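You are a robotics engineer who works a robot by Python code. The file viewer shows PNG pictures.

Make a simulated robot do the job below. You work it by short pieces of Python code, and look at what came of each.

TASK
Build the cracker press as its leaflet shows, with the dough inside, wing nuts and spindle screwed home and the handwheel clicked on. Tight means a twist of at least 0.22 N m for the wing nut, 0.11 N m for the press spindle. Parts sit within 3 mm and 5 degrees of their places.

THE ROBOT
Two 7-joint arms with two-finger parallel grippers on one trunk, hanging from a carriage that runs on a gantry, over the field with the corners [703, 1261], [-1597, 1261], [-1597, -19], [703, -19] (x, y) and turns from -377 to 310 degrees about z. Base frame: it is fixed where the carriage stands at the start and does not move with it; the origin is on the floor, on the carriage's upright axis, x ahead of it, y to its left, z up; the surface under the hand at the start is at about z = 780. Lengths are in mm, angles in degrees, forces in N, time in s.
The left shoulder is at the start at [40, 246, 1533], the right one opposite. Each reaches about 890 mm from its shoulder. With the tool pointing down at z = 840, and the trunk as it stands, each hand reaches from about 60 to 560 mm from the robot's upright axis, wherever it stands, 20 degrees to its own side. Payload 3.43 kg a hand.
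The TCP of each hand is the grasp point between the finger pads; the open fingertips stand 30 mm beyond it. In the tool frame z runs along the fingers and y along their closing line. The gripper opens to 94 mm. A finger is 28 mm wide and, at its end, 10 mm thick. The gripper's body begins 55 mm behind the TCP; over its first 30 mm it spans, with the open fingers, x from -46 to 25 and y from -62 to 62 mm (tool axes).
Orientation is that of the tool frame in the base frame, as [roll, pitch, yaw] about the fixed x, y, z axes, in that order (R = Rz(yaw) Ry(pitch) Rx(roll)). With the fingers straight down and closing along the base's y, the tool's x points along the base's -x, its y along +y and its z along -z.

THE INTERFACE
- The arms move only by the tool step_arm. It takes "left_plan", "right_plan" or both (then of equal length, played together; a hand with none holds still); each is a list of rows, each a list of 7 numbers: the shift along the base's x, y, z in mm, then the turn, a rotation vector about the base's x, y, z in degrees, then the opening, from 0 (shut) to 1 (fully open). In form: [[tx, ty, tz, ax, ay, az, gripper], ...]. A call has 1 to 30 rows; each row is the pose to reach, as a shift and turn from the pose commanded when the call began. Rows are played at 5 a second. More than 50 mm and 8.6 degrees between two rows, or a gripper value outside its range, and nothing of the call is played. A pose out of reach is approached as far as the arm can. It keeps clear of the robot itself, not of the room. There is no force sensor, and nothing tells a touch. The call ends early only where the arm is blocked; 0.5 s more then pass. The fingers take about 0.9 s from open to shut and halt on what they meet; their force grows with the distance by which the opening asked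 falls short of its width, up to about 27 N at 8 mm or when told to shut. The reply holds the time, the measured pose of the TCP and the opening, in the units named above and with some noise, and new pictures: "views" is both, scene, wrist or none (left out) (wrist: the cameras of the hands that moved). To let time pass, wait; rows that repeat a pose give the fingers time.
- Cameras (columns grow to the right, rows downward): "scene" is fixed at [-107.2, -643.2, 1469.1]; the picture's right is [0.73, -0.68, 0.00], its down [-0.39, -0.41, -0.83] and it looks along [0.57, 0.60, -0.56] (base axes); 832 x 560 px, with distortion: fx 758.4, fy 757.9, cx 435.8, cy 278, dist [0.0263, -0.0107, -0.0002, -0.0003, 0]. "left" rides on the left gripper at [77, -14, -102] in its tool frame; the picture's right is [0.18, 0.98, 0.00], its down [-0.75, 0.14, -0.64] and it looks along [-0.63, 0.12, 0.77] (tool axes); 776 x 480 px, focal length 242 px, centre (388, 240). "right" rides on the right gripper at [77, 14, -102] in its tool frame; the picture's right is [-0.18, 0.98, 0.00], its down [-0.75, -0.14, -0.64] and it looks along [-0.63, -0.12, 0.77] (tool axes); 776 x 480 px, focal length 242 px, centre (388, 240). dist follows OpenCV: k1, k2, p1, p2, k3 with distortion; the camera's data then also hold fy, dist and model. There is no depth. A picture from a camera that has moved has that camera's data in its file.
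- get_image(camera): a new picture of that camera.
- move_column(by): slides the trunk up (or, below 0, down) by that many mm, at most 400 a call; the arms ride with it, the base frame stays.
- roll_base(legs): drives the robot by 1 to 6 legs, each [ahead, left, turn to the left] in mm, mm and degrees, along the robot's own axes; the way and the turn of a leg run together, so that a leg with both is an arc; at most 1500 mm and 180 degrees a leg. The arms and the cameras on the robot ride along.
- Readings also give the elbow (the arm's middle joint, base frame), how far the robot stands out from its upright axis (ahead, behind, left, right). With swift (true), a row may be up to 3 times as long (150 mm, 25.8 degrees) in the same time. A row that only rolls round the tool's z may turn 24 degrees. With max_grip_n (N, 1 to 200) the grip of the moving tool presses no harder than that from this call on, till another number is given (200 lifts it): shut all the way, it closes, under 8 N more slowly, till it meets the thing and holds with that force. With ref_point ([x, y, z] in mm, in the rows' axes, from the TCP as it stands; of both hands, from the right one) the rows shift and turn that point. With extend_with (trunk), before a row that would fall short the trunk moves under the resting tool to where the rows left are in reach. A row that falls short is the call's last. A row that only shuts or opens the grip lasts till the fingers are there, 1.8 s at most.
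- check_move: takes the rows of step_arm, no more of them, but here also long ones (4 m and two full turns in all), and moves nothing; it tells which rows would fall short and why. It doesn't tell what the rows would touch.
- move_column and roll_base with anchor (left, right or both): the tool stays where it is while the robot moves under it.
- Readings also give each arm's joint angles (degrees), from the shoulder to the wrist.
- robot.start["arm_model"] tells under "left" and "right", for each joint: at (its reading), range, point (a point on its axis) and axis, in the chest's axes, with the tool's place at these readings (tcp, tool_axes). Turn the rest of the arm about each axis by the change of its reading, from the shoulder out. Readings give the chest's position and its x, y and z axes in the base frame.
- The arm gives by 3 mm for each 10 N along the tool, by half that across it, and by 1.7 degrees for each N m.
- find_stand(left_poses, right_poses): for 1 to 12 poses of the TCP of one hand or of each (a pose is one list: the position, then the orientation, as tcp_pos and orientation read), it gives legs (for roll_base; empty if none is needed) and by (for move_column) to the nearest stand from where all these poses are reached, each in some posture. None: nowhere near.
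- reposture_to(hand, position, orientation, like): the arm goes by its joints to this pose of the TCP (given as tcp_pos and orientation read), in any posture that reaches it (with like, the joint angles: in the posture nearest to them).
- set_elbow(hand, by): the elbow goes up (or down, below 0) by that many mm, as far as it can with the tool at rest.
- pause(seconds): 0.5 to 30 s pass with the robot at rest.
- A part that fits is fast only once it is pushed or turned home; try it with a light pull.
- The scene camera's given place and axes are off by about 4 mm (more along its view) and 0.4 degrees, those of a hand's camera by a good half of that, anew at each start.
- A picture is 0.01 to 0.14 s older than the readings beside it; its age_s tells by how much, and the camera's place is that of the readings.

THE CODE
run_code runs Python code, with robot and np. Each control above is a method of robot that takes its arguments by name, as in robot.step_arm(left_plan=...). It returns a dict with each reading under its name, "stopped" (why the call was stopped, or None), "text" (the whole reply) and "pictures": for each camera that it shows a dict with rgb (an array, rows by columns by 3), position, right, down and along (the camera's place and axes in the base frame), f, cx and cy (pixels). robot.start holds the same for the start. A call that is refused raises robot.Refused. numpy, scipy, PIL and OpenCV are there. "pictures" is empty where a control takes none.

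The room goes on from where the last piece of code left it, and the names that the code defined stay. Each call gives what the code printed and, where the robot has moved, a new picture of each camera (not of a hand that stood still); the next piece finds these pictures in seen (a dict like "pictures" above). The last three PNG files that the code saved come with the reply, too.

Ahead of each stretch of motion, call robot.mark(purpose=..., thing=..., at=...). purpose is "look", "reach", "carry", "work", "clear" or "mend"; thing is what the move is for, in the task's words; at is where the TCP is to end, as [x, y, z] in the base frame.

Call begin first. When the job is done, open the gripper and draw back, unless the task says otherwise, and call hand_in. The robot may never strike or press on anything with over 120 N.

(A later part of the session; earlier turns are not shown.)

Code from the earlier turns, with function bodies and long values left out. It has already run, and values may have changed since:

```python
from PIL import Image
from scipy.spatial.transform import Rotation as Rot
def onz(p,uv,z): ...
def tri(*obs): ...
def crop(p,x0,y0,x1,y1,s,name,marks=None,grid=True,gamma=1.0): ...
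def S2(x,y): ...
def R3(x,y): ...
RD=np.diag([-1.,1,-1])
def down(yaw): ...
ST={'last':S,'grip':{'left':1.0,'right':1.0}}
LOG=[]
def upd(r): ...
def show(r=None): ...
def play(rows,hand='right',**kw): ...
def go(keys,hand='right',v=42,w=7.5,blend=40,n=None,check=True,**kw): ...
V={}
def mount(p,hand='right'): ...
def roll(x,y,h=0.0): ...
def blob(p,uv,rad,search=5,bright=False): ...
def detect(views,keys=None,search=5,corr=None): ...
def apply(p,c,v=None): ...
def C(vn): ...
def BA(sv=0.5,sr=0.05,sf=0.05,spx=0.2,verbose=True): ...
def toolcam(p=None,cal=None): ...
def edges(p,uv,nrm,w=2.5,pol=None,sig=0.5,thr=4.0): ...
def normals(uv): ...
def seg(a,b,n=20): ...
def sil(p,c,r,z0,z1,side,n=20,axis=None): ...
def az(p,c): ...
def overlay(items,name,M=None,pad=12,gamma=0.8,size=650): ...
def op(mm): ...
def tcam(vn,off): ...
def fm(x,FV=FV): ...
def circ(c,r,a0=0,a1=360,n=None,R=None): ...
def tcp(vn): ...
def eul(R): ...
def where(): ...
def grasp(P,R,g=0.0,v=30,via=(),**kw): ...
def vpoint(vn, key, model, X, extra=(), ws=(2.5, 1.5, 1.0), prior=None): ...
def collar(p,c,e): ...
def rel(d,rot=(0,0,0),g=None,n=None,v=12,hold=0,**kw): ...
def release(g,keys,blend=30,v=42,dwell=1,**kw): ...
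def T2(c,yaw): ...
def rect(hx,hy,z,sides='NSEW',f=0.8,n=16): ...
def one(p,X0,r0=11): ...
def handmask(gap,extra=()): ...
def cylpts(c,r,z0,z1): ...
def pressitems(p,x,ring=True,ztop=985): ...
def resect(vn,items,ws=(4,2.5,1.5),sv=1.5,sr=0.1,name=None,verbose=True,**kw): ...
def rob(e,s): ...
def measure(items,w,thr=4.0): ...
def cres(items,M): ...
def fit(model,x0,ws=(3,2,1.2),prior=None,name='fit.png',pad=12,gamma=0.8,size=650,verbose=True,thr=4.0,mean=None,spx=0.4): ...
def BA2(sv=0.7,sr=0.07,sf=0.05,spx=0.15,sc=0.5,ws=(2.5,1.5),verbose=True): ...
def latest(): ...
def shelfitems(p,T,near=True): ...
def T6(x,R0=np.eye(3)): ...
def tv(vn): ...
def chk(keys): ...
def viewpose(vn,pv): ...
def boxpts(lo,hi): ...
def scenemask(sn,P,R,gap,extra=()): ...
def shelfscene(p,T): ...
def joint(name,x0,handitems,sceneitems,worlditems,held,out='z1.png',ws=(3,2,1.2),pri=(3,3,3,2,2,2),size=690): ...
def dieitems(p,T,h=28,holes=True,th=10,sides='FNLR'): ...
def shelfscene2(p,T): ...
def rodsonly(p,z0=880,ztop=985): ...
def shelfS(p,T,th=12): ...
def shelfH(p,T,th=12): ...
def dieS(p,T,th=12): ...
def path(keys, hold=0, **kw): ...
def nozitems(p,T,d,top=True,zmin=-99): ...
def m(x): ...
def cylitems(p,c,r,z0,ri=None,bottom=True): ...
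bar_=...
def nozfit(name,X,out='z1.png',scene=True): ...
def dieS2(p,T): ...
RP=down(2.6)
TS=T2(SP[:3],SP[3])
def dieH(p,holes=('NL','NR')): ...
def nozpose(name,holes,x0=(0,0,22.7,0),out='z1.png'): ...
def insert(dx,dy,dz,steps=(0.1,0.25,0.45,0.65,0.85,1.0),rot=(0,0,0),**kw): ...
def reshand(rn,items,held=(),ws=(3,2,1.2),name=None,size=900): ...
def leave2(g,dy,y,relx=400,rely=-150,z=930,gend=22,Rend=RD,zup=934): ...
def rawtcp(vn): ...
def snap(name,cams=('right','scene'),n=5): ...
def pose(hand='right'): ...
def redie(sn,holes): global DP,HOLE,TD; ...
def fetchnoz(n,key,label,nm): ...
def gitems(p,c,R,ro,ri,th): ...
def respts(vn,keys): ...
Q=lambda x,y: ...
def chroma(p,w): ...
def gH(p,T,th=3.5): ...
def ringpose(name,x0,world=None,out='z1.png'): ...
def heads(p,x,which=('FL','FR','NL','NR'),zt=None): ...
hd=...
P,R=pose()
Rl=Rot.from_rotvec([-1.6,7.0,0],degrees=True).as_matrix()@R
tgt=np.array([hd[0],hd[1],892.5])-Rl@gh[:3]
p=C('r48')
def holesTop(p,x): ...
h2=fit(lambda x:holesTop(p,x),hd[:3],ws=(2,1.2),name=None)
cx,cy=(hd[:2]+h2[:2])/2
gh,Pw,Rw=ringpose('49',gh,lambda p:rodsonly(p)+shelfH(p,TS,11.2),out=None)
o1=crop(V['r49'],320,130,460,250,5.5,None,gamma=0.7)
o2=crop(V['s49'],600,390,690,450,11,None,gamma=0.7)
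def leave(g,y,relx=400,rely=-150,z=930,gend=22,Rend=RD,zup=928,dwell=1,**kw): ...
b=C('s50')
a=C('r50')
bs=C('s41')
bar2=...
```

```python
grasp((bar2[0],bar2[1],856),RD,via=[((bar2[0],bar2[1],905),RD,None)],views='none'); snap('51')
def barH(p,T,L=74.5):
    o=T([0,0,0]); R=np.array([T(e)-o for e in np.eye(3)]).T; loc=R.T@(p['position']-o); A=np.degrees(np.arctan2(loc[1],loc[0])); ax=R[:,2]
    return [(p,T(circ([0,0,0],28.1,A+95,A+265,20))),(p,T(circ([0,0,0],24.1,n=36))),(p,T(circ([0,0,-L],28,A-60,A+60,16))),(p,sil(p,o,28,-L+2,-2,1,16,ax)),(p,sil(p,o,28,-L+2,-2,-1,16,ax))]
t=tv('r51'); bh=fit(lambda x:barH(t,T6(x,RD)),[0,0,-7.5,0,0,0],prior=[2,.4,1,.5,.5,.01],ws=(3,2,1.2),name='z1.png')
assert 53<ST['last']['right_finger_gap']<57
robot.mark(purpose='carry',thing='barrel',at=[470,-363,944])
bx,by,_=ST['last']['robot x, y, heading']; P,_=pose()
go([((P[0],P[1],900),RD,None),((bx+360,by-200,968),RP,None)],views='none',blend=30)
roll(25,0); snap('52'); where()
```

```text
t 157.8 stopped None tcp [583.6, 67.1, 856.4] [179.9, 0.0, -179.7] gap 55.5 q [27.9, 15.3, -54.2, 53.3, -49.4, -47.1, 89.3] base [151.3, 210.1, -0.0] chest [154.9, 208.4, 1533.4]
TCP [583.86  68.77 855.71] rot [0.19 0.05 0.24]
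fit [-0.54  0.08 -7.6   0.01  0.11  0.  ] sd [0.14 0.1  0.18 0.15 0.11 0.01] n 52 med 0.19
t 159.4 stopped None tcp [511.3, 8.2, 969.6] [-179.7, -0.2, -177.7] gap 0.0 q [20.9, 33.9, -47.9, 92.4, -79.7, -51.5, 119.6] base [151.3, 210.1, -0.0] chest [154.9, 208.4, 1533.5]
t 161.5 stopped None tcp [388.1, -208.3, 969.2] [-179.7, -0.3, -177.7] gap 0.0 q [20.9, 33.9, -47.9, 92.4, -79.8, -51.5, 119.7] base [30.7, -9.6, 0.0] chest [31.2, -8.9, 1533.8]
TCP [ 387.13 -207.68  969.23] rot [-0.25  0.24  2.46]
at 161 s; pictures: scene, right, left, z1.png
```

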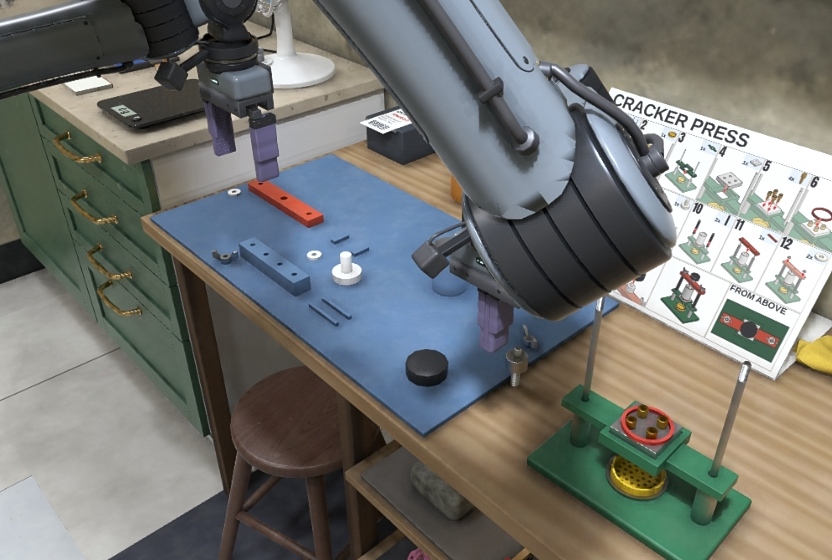

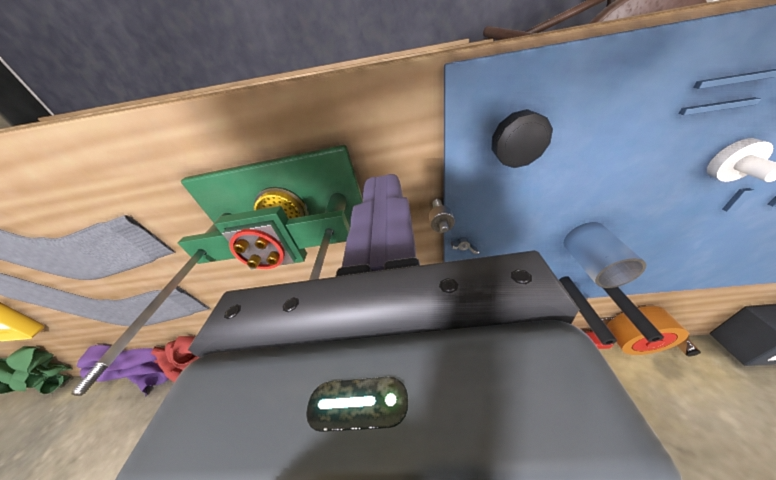

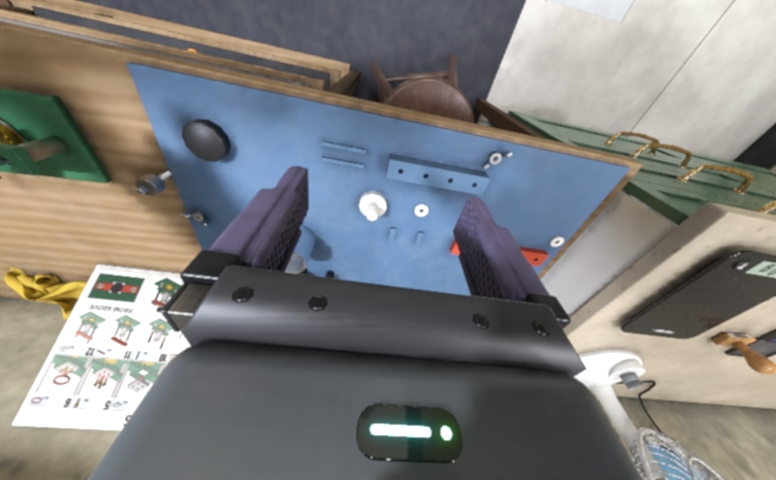

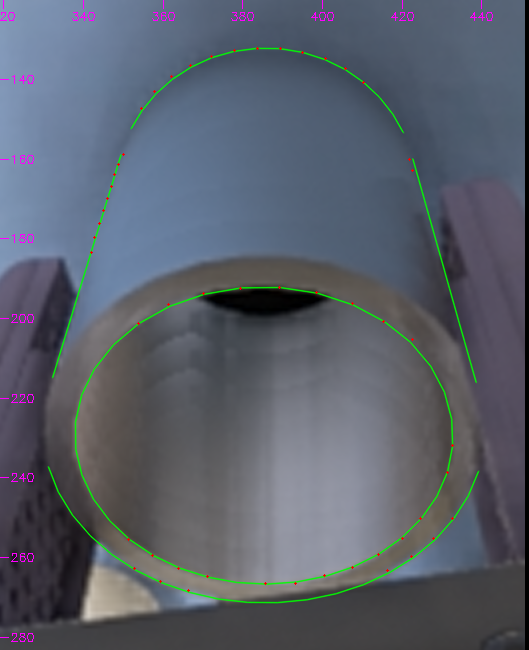

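```python
print(LOG[-2]['text'][:400])
robot.mark(purpose='mend',thing='barrel',at=[586,69,845])
bx,by,_=ST['last']['robot x, y, heading']
go([((bx+420,by-140,935),RD,op(76))],views='none')
roll(160,205); snap('53'); where()
a=C('r53'); P,R=tcp('r53'); scenemask('s53',P,R,76); b=C('s53')
X=onz(a,(388,178),863.5); print(X)
crop(V['r53'],320,90,460,230,5,'z1.png'); crop(V['s53'],410,220,490,305,8,'z2.png')
```

```text
clock: 159.4
left_tcp_pos: [454.5, 409.5, 1066.0]
left_orientation: [-180.0, 0.0, -179.9]
left_finger_gap: 93.9
left_joint angles: [-21.1, 3.5, -9.3, 124.1, -0.4, -102.7, 10.4]
left_elbow: [101.9, 470.5, 1207.7]
right_tcp_pos: [511.3, 8.2, 969.6]
right_orientation: [-179.7, -0.2, -177.7]
right_finger_gap: 0.0
right_joint angles: [20.9, 33.9, -47.9, 92.4, -79.7, -51.5, 119.6]
right_elbow: [319.8, -
t 163.4 stopped None tcp [452.8, -151.1, 935.4] [-179.9, -0.1, -179.9] gap 75.8 q [30.5, 22.0, -54.9, 71.6, -69.5, -50.0, 112.0] base [30.4, -10.1, 0.0] chest [31.0, -9.1, 1534.2]
t 165.8 stopped None tcp [579.5, 60.2, 935.8] [-179.9, -0.1, -179.8] gap 75.8 q [30.4, 22.0, -54.9, 71.7, -69.6, -50.1, 112.1] base [156.7, 202.4, -0.1] chest [158.8, 201.9, 1534.2]
TCP [579.51  61.17 936.07] rot [0.1  0.05 0.23]
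[588.01  61.46 863.5 ]
at 166 s; pictures: scene, right, left, z1.png, z2.png
```

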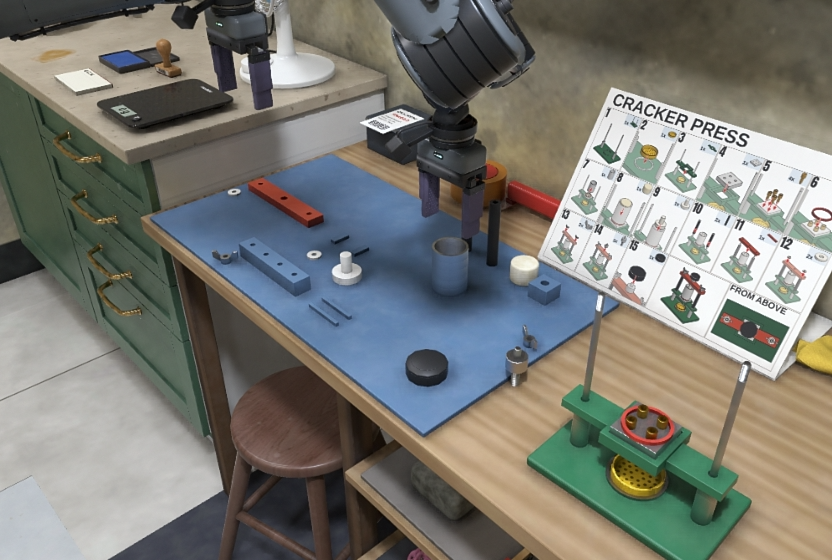

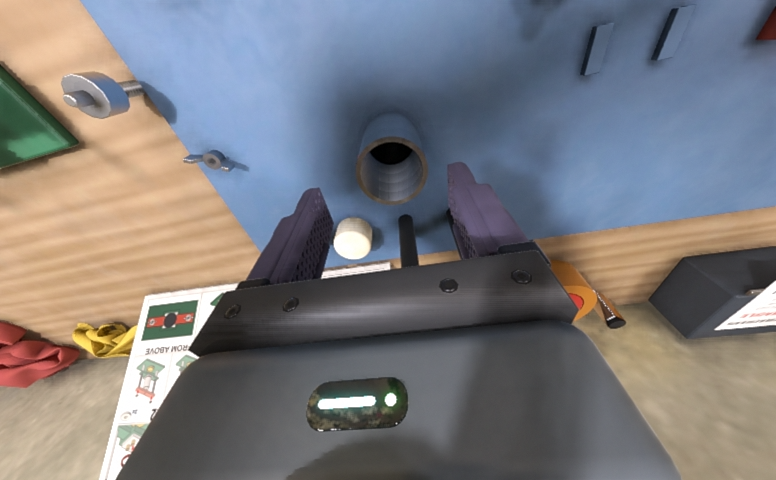

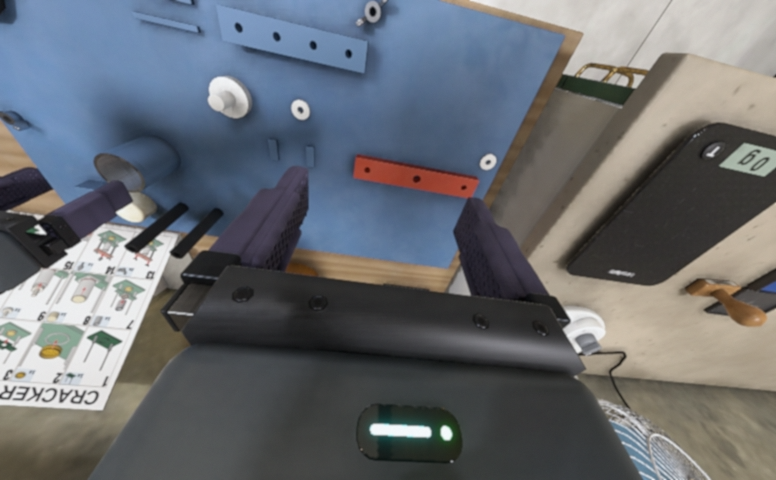

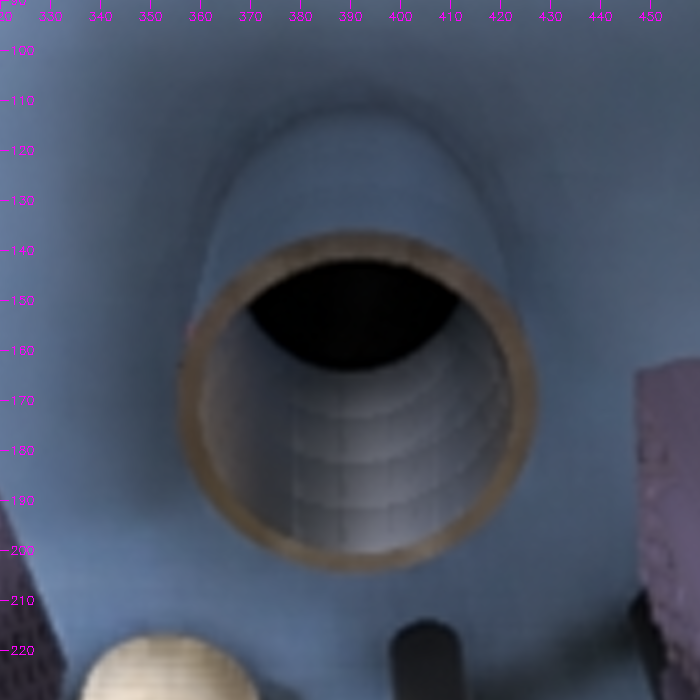

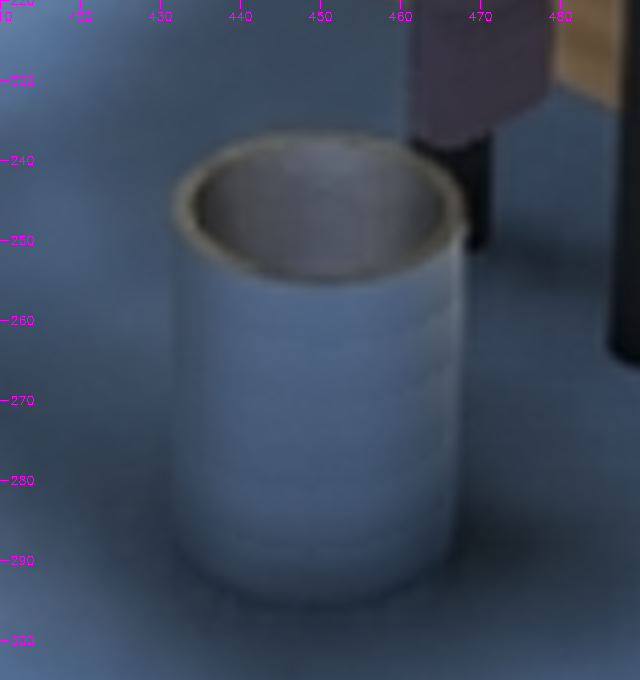

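```python
X=onz(a,(391.3,170.2),863.5)
bar2=fit(lambda x:cylitems(a,x[:3],28.1,789.3,24.1)+cylitems(b,x[:3],28.1,789.3,24.1),X,ws=(2.5,1.5,1),name=None)
r=grasp((bar2[0],bar2[1],843),RD,via=[((bar2[0],bar2[1],905),RD,None)],views='none',max_grip_n=200); snap('54',('right',))
t=tv('r54'); bh=fit(lambda x:barH(t,T6(x,RD)),[0,0,-20.5,0,0,0],prior=[2,.4,1,.5,.5,.01],ws=(3,2,1.2),name=None)
rel((0,0,15),n=4); snap('55')
t=tv('r55'); bh=fit(lambda x:barH(t,T6(x,RD)),bh,prior=[2,.4,2,.5,.5,.01],ws=(3,2,1.2),name='z1.png')
```

```text
fit [584.76  64.65 863.57] sd [0.1  0.06 0.18] n 133 med 0.17
t 168.2 stopped None tcp [584.4, 65.6, 841.6] [180.0, -0.1, -179.8] gap 55.6 q [31.1, 14.3, -62.1, 48.8, -47.8, -41.3, 92.9] base [156.7, 202.5, -0.1] chest [158.8, 201.9, 1534.2]
TCP [584.54  66.58 841.6 ] rot [0.13 0.07 0.2 ]
fit [ -0.04   0.22 -21.27   0.27   0.06  -0.  ] sd [0.31 0.12 0.54 0.14 0.17 0.01] n 31 med 0.19
t 169.3 stopped None tcp [585.0, 64.3, 857.6] [-179.9, -0.1, -179.8] gap 55.6 q [30.7, 16.0, -60.6, 53.5, -51.0, -43.7, 95.6] base [156.7, 202.5, -0.1] chest [158.8, 202.0, 1534.2]
TCP [584.65  65.73 857.72] rot [0.14 0.11 0.17]
fit [ -0.7   -0.09 -20.17   0.49   0.14  -0.  ] sd [0.59 0.17 1.06 0.15 0.28 0.01] n 25 med 0.14
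at 169 s; pictures: scene, right, z1.png
```

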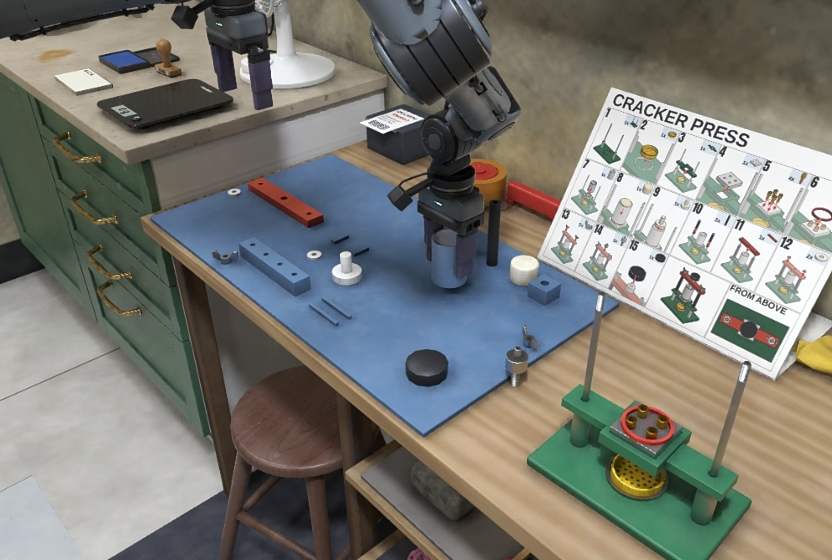

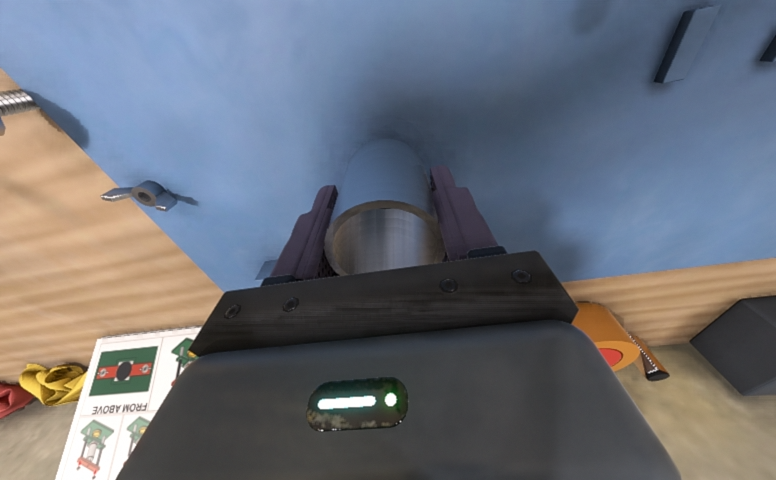

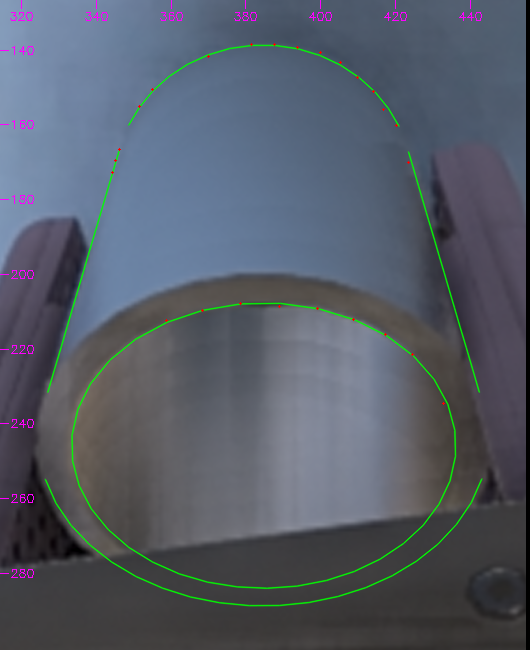

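```python
def rimrow(vn):
    p=V[vn]; uv=np.array([[x,200.] for x in np.arange(378,392,2.)]); e,ok=edges(p,uv,np.tile([0,1.],(len(uv),1)),4.5,pol=[0,0,-1],thr=1); return e[:,1].mean()
print(rimrow('r54'),rimrow('r55'))
if abs(rimrow('r54')-rimrow('r55'))<0.6:
    robot.mark(purpose='carry',thing='barrel',at=[470,-363,931])
    bx,by,_=ST['last']['robot x, y, heading']; P,_=pose()
    go([((P[0],P[1],895),RD,None),((bx+360,by-200,958),RP,None)],views='none',blend=30,v=24); snap('56',('right',)); print(rimrow('r56'))
```

```text
199.60380617860451 199.60665818934595
t 171.4 stopped None tcp [518.8, -1.0, 959.6] [-179.7, 0.2, -177.5] gap 55.6 q [22.6, 35.3, -52.3, 91.2, -74.8, -49.5, 117.9] base [156.7, 202.5, -0.1] chest [158.8, 201.9, 1533.9]
199.57484093913754
at 171 s; pictures: scene, right
```

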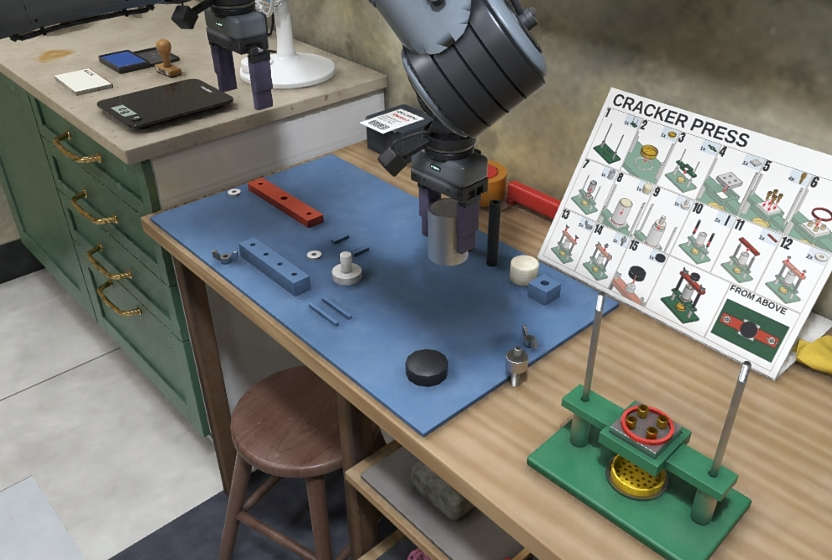

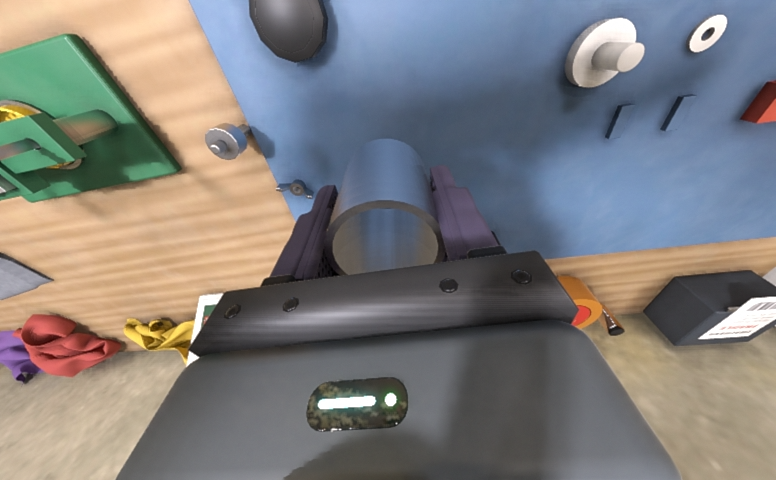

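```python
roll(25,0); assert ST['last']['right_finger_gap']>54
go([((385,-368,958),RP,None),((470.3,-362.8,956),RP,None),((470.3,-362.8,943.5),RP,None)],blend=[35,8],v=30,views='none'); snap('57'); print(rimrow('r57'))
BM=[cylpts([0,0],29,-22,54)]
reshand('r57',lambda p:rodsonly(p)+shelfH(p,TS,11.2),BM)
def barpose(name,x0,out='z1.png'):
    rn,sn='r'+name,'s'+name; P,R=tcp(rn); scenemask(sn,P,R,55.6); b=C(sn); p=C(rn)
    def m(x):
        Th=T6(x,RD); T=lambda X:P+Th(X)@R.T; o=T([0,0,0]); ax=T([0,0,1])-o; loc=RP.T@(p['position']-o)
        return barH(p,T,x[6])+[(p,T(circ([0,0,0],28,180-50,180+30,14)))]+barH(b,T,x[6])
    x=fit(m,x0,prior=[1.5,.3,1,.3,.4,.01,1],ws=(2.5,1.5,1.2),name=out,size=600,thr=2.5)
    Th=T6(x,RD); T=lambda X:P+Th(X)@R.T; print('top',T([0,0,0]),'bottom',T([0,0,-x[6]])); return x,T
bh2,T=barpose('57',[0,0,-21.3,0.2,0,0,74.5])
b=C('s53'); b.pop('mask',None); rp=fit(lambda x:gH(chroma(b,[1,-1,0]),T2(x,0))[:1]+gH(chroma(b,[1,-1,0]),T2(x,0))[2:3],[470.4,-363,877],prior=[2,2,.3],ws=(2,1.2),name=None)
hd=fit(lambda x:[it for k,it in enumerate(heads(b,x)) if k%4<3]+[(b,T2([x[0],x[1],x[3]-10.7],x[2])(e)) for e in rect(27.9,27.9,0,'N')],[470.2,-363.1,2.6,884],prior=[1,1,1,.2],ws=(2,1.2),name=None)
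```

```text
t 173.4 stopped None tcp [389.1, -204.5, 958.2] [-179.9, 0.2, -177.6] gap 55.6 q [22.6, 35.2, -52.3, 91.1, -74.7, -49.6, 117.8] base [30.0, -2.1, -0.1] chest [29.8, -0.5, 1534.0]
t 175.8 stopped None tcp [468.7, -364.0, 944.9] [-179.9, 0.2, -177.6] gap 55.6 q [28.3, 42.7, -47.7, 70.0, -65.8, -34.7, 90.6] base [29.6, -2.6, -0.1] chest [29.5, -0.8, 1534.0]
199.6195615825275
fit [ 0.66 -0.06 -0.9  -0.07  0.03  0.01] sd [0.09 0.14 0.16 0.04 0.03 0.03] n 218 med 0.20
TCP [ 468.9  -363.24  943.15] [-0.09 -0.2   2.31]
fit [ -0.1    0.19 -21.5    0.23   0.18  -0.    74.6 ] sd [0.17 0.09 0.31 0.1  0.15 0.01 0.33] n 74 med 0.11
top [ 468.91 -363.02  964.66] bottom [ 468.96 -363.44  890.06]
fit [ 471.17 -363.43  877.08] sd [0.33 0.2  0.29] n 36 med 0.14
fit [ 470.27 -363.2     4.32  884.03] sd [0.22 0.13 0.3  0.19] n 107 med 0.24
at 176 s; pictures: scene, right, left, z1.png
```

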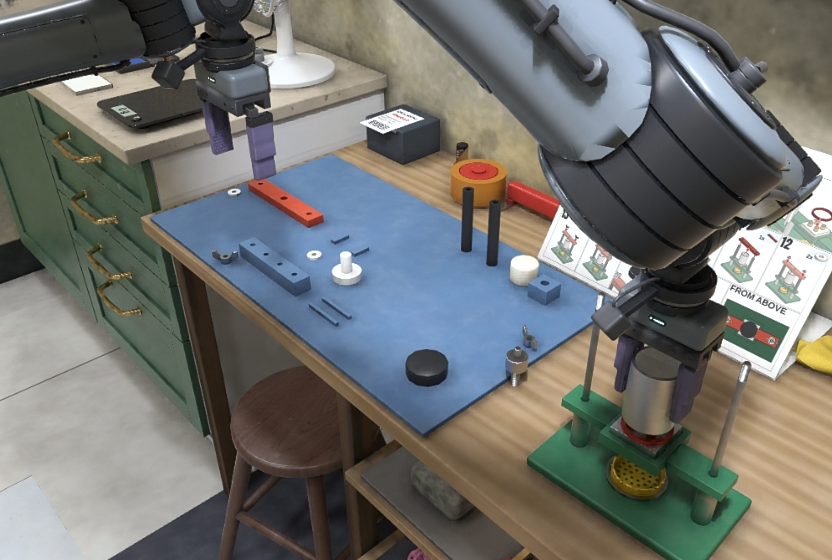

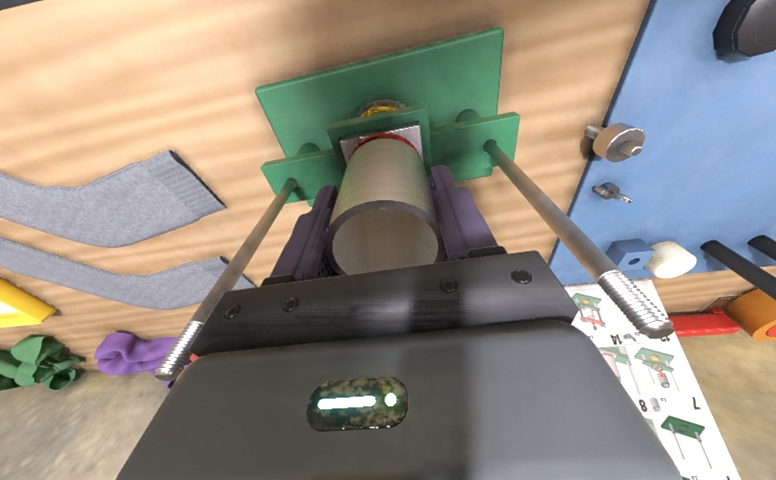

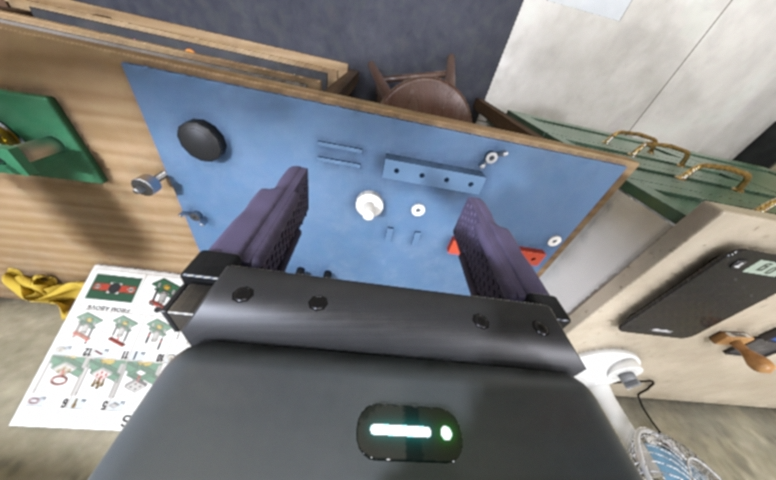

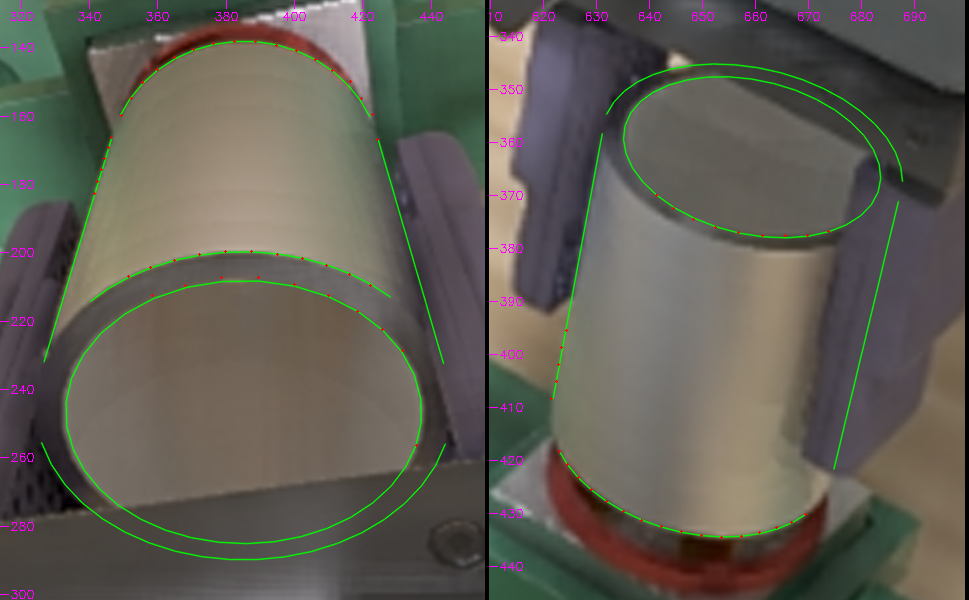

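```python
insert(1.5,0.35,-13.8,steps=(0.1,0.3,0.55,0.8,1.0)); snap('58'); print(rimrow('r58'))
reshand('r58',lambda p:rodsonly(p)+shelfH(p,TS,11.2),BM)
bh3,T=barpose('58',bh2)
```

```text
t 177.0 stopped None tcp [472.2, -363.5, 931.2] [-180.0, 0.1, -177.6] gap 55.6 q [28.6, 41.4, -48.3, 67.1, -63.9, -34.3, 88.4] base [29.6, -2.6, -0.1] chest [29.6, -0.9, 1534.1]
TCP [ 471.7  -362.99  930.72] rot [-0.04 -0.08  2.31]
199.62329366454296
fit [-0.55  0.41  0.92  0.01 -0.01 -0.03] sd [0.08 0.13 0.14 0.03 0.03 0.03] n 211 med 0.15
TCP [ 471.16 -362.61  931.66] [-0.03 -0.09  2.27]
fit [ -0.15   0.17 -21.44   0.21   0.25   0.    74.31] sd [0.17 0.09 0.32 0.1  0.15 0.01 0.34] n 73 med 0.12
top [ 471.27 -362.42  953.1 ] bottom [ 471.07 -362.74  878.8 ]
at 177 s; pictures: scene, right, z1.png
```

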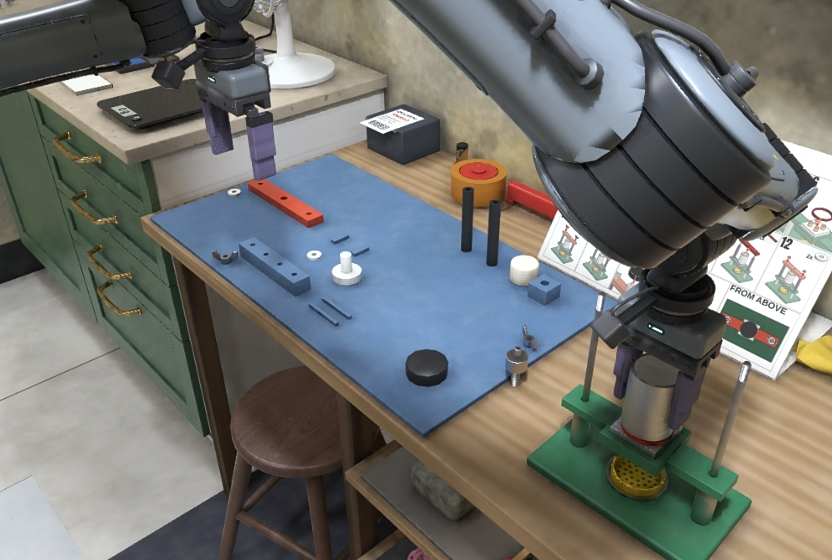

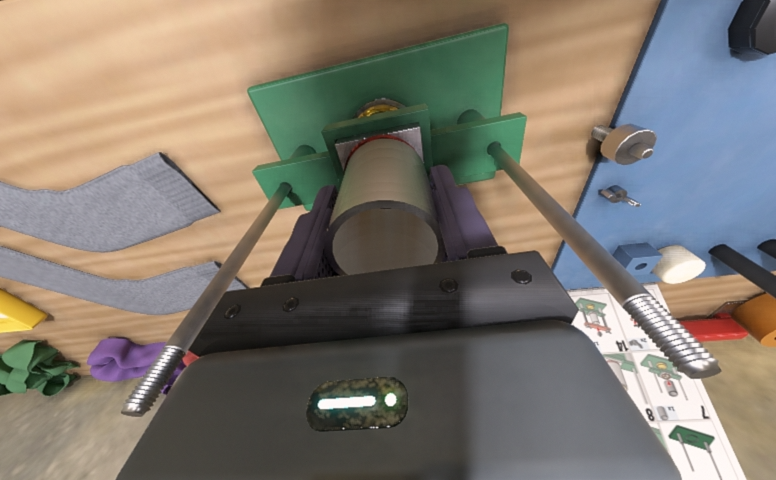

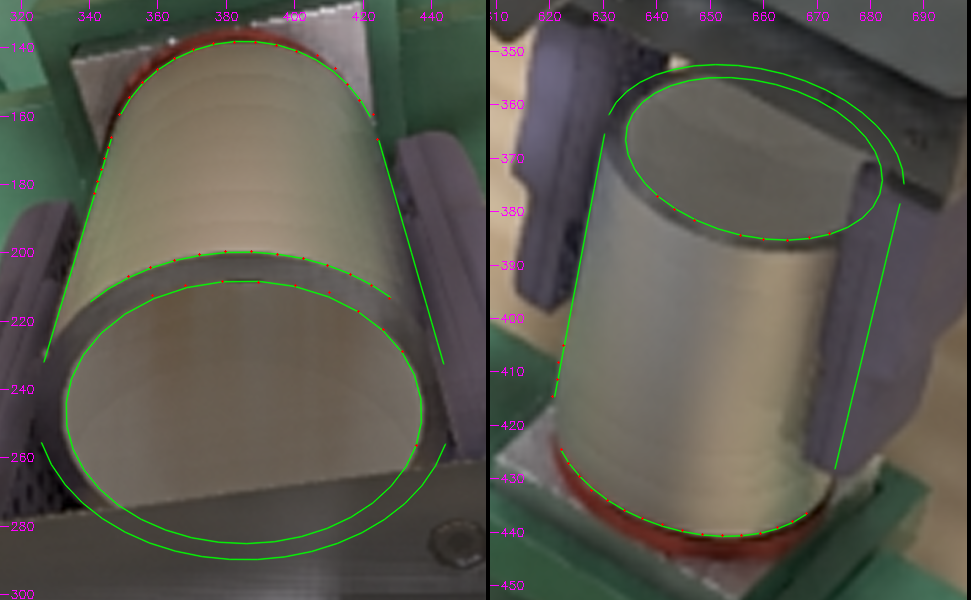

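```python
robot.mark(purpose='clear',thing='barrel',at=[385,-366,950])
P,R=pose(); bx,by,_=ST['last']['robot x, y, heading']
release(op(72),[((P[0]-4,P[1],950),RP,None),((375,-367,960),RP,None),((385,-230,958),RD,op(66)),((bx+420,by-140,950),RD,op(62))],blend=[12,30,40],dwell=2)
snap('59')
b=C('s57'); b.pop('mask',None); b2=C('s45'); b2.pop('mask',None); a0=C('r0'); a1=C('r53'); a2=C('r14')
X,e=tri((b2,np.array(S2(794,508))),(a0,np.array(R3(598,654)))); print(X,e)
dg=fit(lambda x:cylitems(b2,x[:3],x[3],789.3)+cylitems(a0,x[:3],x[3],789.3)+cylitems(a1,x[:3],x[3],789.3),[*X,22],ws=(3,2,1.2),name='z1.png',size=430)
X,e=tri((b2,np.array(S2(631,174))),(a0,np.array(R3(1080,726)))); print(X,e)
sl1=fit(lambda x:cylitems(b2,x[:3],x[3],789.3)+cylitems(a0,x[:3],x[3],789.3,x[4])+cylitems(C('r11'),x[:3],x[3],789.3)[1:],[*X,8,4.6],ws=(3,2,1.2),name='z2.png',size=430)
print('blk',[onz(a0,R3(*u),814.4) for u in [(388,597),(501,582),(478,681),(369,697)]])
print('leaflet corners',tri((b2,(537.3,255.5)),(a0,np.array(R3(570,774)))),tri((b2,(611,87)),(a0,(520+778/5,180+1142/5))))
```

```text
t 180.9 stopped None tcp [448.8, -145.0, 950.7] [-180.0, -0.2, -179.7] gap 62.6 q [30.1, 22.3, -53.0, 74.1, -73.4, -51.3, 114.6] base [29.7, -2.6, -0.1] chest [29.6, -0.9, 1534.3]
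TCP [ 448.97 -143.79  949.75] rot [0.02 0.17 0.38]
[685.1   -2.31 822.01] [array([0., 0.]), array([ 0.1, -0. ])]
fit [686.84  -0.96 820.99  22.19] sd [0.14 0.13 0.2  0.1 ] n 126 med 0.17
[683.75  66.35 903.76] [array([0. , 0.1]), array([0.2, 0. ])]
fit [684.03  66.18 903.91   9.12   4.2 ] sd [0.05 0.09 0.09 0.05 0.08] n 178 med 0.12
blk [array([655.08, -71.92, 814.4 ]), array([656.92, -36.32, 814.4 ]), array([692.08, -34.78, 814.4 ]), array([691.14, -71.39, 814.4 ])]
leaflet corners (array([754.3 ,  27.06, 791.79]), [array([0.1, 0. ]), array([ 0.1, -0. ])]) (array([ 903.03,   27.81, 1046.92]), [array([ 0., -0.]), array([ 0., -0.])])
at 181 s; pictures: scene, right, z1.png, z2.png
```

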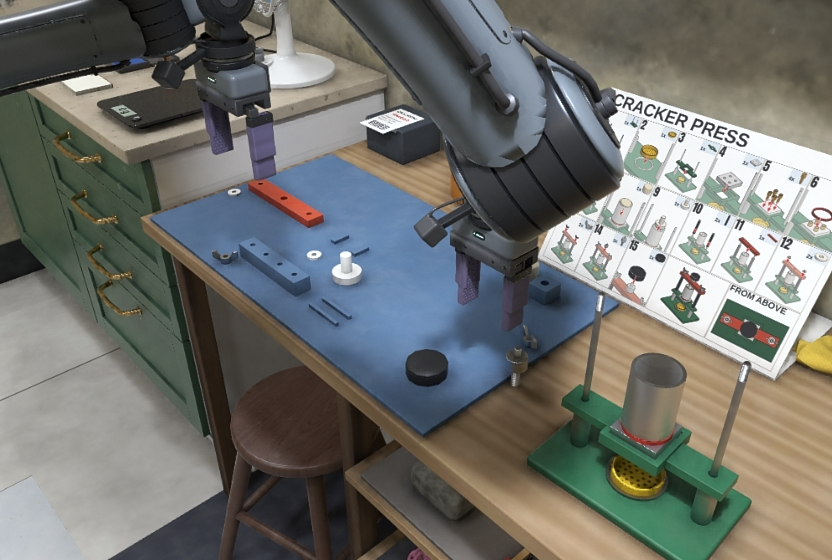

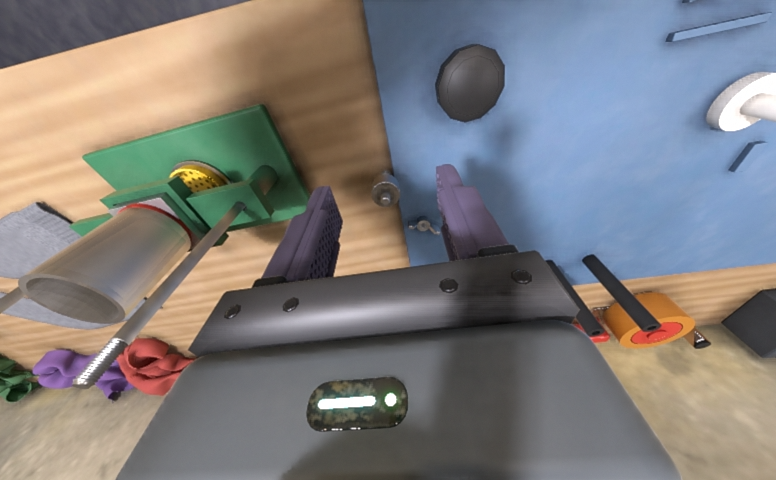

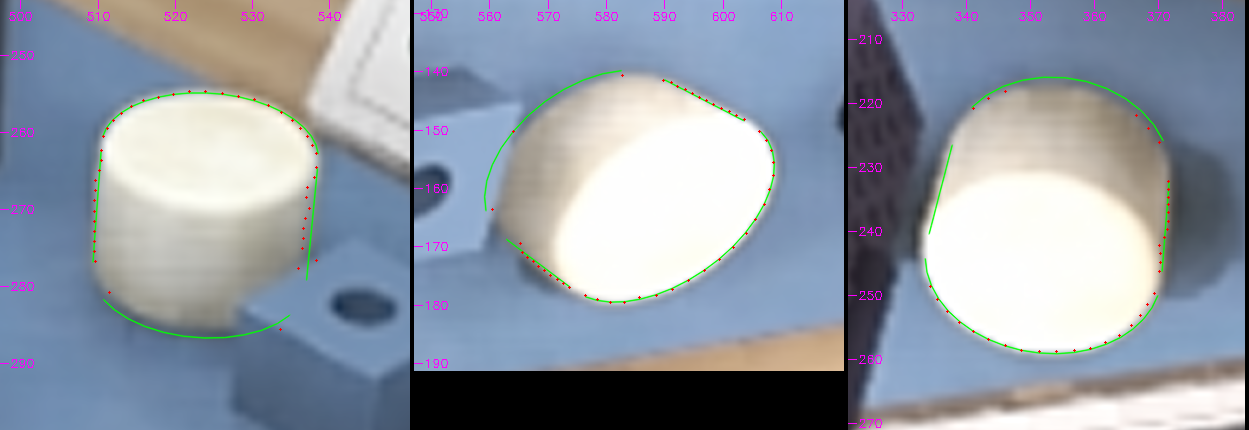

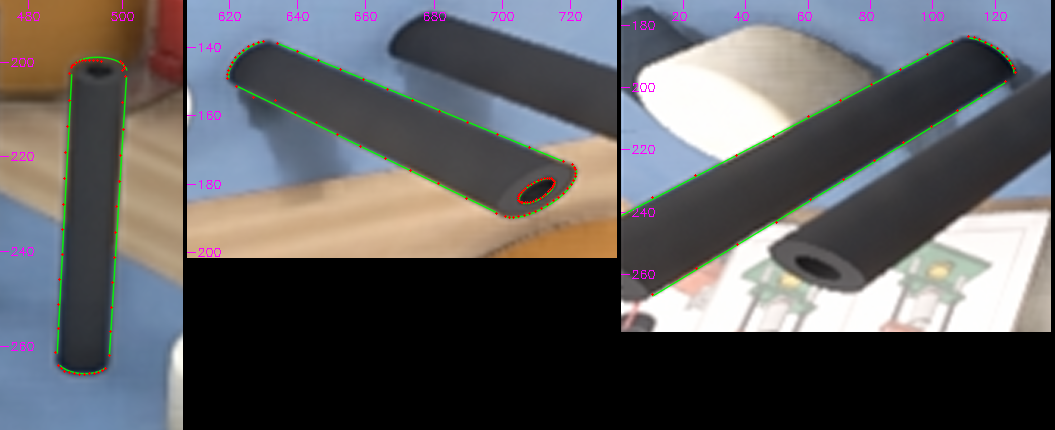

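```python
robot.mark(purpose='reach',thing='dough',at=[686,-1,840])
roll(262,135); snap('60'); where()
a=C('r60')
def doughH(p,T,r=22,h=32,rr=2.0):
    o=T([0,0,0]); R=np.array([T(e)-o for e in np.eye(3)]).T; loc=R.T@(p['position']-o); A=np.degrees(np.arctan2(loc[1],loc[0])); ax=R[:,2]
    el=np.arctan2(loc[2],np.hypot(*loc[:2]))
    return [(p,T(circ([0,0,-rr*(1-np.cos(el))],r-rr*(1-np.sin(el)),A+100,A+260,20))),(p,T(circ([0,0,-h+rr*(1-np.cos(el))],r-rr*(1-np.sin(el)),A-70,A+70,16))),(p,sil(p,o,r,-h+3,-3,1,10,ax)),(p,sil(p,o,r,-h+3,-3,-1,10,ax))]
dg=fit(lambda x:doughH(a,T2(x[:3],0),x[3],x[2]-789.3,x[4])+doughH(b2,T2(x[:3],0),x[3],x[2]-789.3,x[4])+doughH(a0,T2(x[:3],0),x[3],x[2]-789.3,x[4]),[686.3,-1.4,822,22,2.5],prior=[3,3,2,1,1],ws=(2.5,1.5,1.2),name='z1.png',size=430)
RG=down(55)
go([((dg[0],dg[1],925),down(45),op(56)),((dg[0],dg[1],868),RG,op(56))],views='none',blend=15); print(ST['chk']); snap('61'); where()
```

```text
t 183.1 stopped None tcp [681.0, -7.4, 949.6] [-180.0, -0.2, -179.7] gap 62.6 q [30.0, 22.4, -52.9, 74.3, -73.5, -51.3, 114.6] base [264.0, 134.9, 0.1] chest [262.4, 135.8, 1532.8]
TCP [681.33  -5.94 949.43] rot [0.11 0.1  0.42]
fit [686.61  -0.99 823.25  22.29   3.79] sd [0.1  0.07 0.33 0.07 0.41] n 161 med 0.19
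t 186.4 stopped None tcp [686.2, -2.4, 868.7] [-179.6, -0.3, -124.9] gap 55.8 q [36.6, 18.6, -73.3, 57.3, -53.8, -37.4, 53.2] base [260.9, 140.1, 0.0] chest [262.7, 135.9, 1532.8]
every row is in reach
TCP [685.71  -1.33 867.63] rot [-0.38  0.18 55.06]
at 186 s; pictures: scene, right, left, z1.png
```

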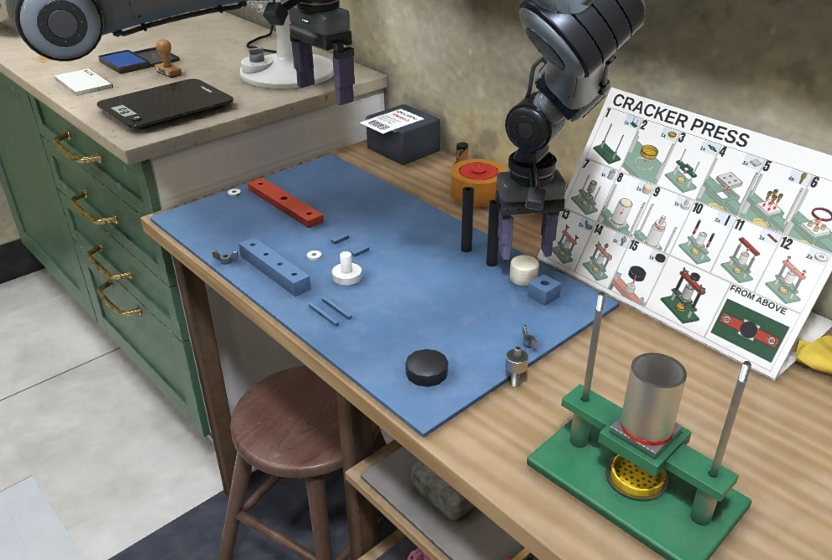

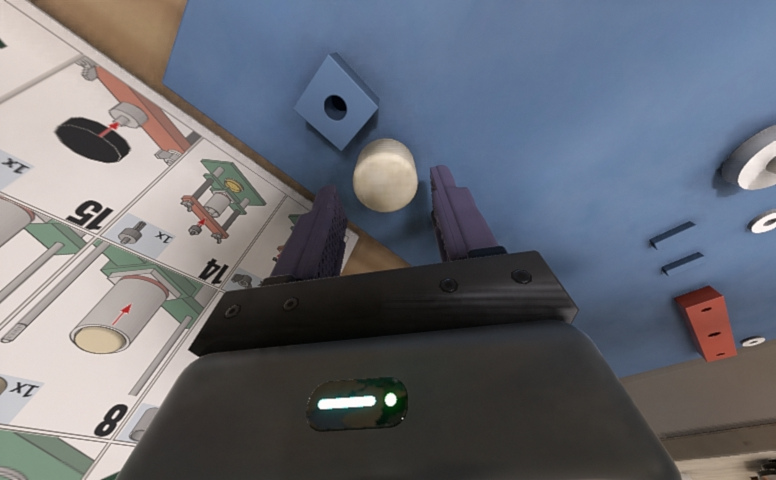

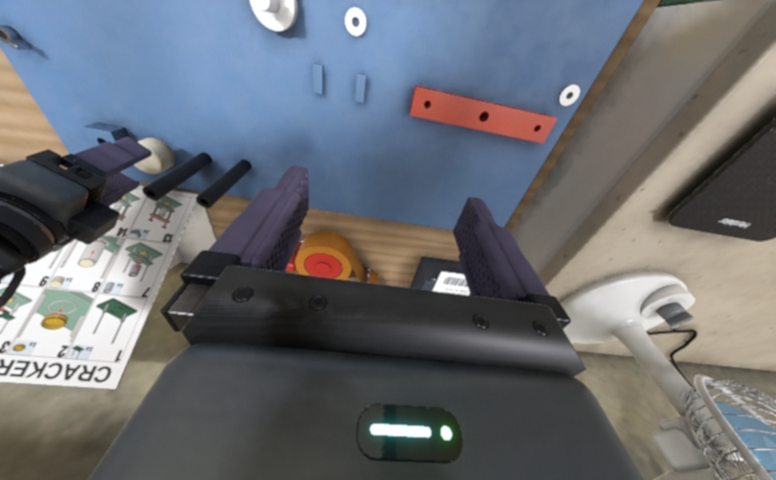

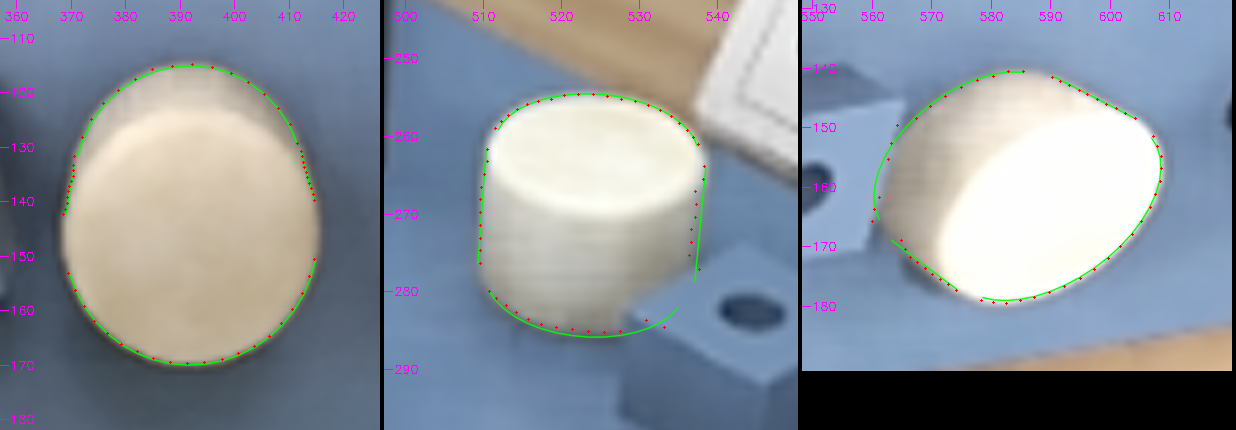

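```python
a=C('r61'); d2=fit(lambda x:doughH(a,T2([x[0],x[1],823.2],0),22.2,33.9,3.8),dg[:2],ws=(2.5,1.5,1.2),name=None)
grasp((d2[0],d2[1],841.3),RG,v=16,views='none',max_grip_n=14); snap('62',('right',))
t=tv('r62'); dh=fit(lambda x:doughH(t,T6(x,RD),22.2,33.9,3.8),[0,0,18.1,0,0,0],prior=[2,.4,.7,.3,.3,.01],ws=(2.5,1.5,1.2),name=None)
robot.mark(purpose='carry',thing='dough',at=[471,-363,985])
bx,by,_=ST['last']['robot x, y, heading']; P,_=pose()
assert 40<ST['last']['right_finger_gap']<45.5
go([((P[0],P[1],875),RG,None),((P[0]-25,P[1]-15,950),down(45),None),((bx+365,by-200,1020),RP,None)],views='none',blend=[15,30],v=32); print(ST['chk']); snap('63')
t=tv('r63'); dh=fit(lambda x:doughH(t,T6(x,RD),22.2,33.9,3.8),dh,prior=[2,.4,.7,.3,.3,.01],ws=(2.5,1.5,1.2),name='z1.png')
crop(V['r61'],20,40,290,300,5,'z2.png',grid=False)
```

```text
fit [686.67  -1.52] sd [0.07 0.07] n 56 med 0.13
t 188.4 stopped None tcp [688.3, -1.5, 842.2] [179.8, 0.3, -125.3] gap 42.7 q [36.1, 15.3, -74.4, 49.1, -48.8, -33.6, 48.2] base [260.9, 140.1, 0.0] chest [262.8, 136.0, 1532.8]
TCP [687.9   -1.16 841.16] rot [ 0.41 -0.1  54.77]
fit [ 0.96  0.09 17.53  0.01  0.06 -0.  ] sd [0.21 0.14 0.28 0.28 0.3  0.01] n 33 med 0.13
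t 191.0 stopped None tcp [625.6, -61.8, 1020.8] [-179.6, -0.2, -177.4] gap 42.6 q [42.6, 41.3, -73.7, 101.6, -78.9, -36.8, 138.8] base [260.9, 140.1, 0.0] chest [262.7, 136.0, 1532.3]
every row is in reach
fit [ 1.    0.06 17.77  0.04  0.08 -0.  ] sd [0.22 0.14 0.28 0.28 0.3  0.01] n 33 med 0.11
at 191 s; pictures: scene, right, z1.png, z2.png
```

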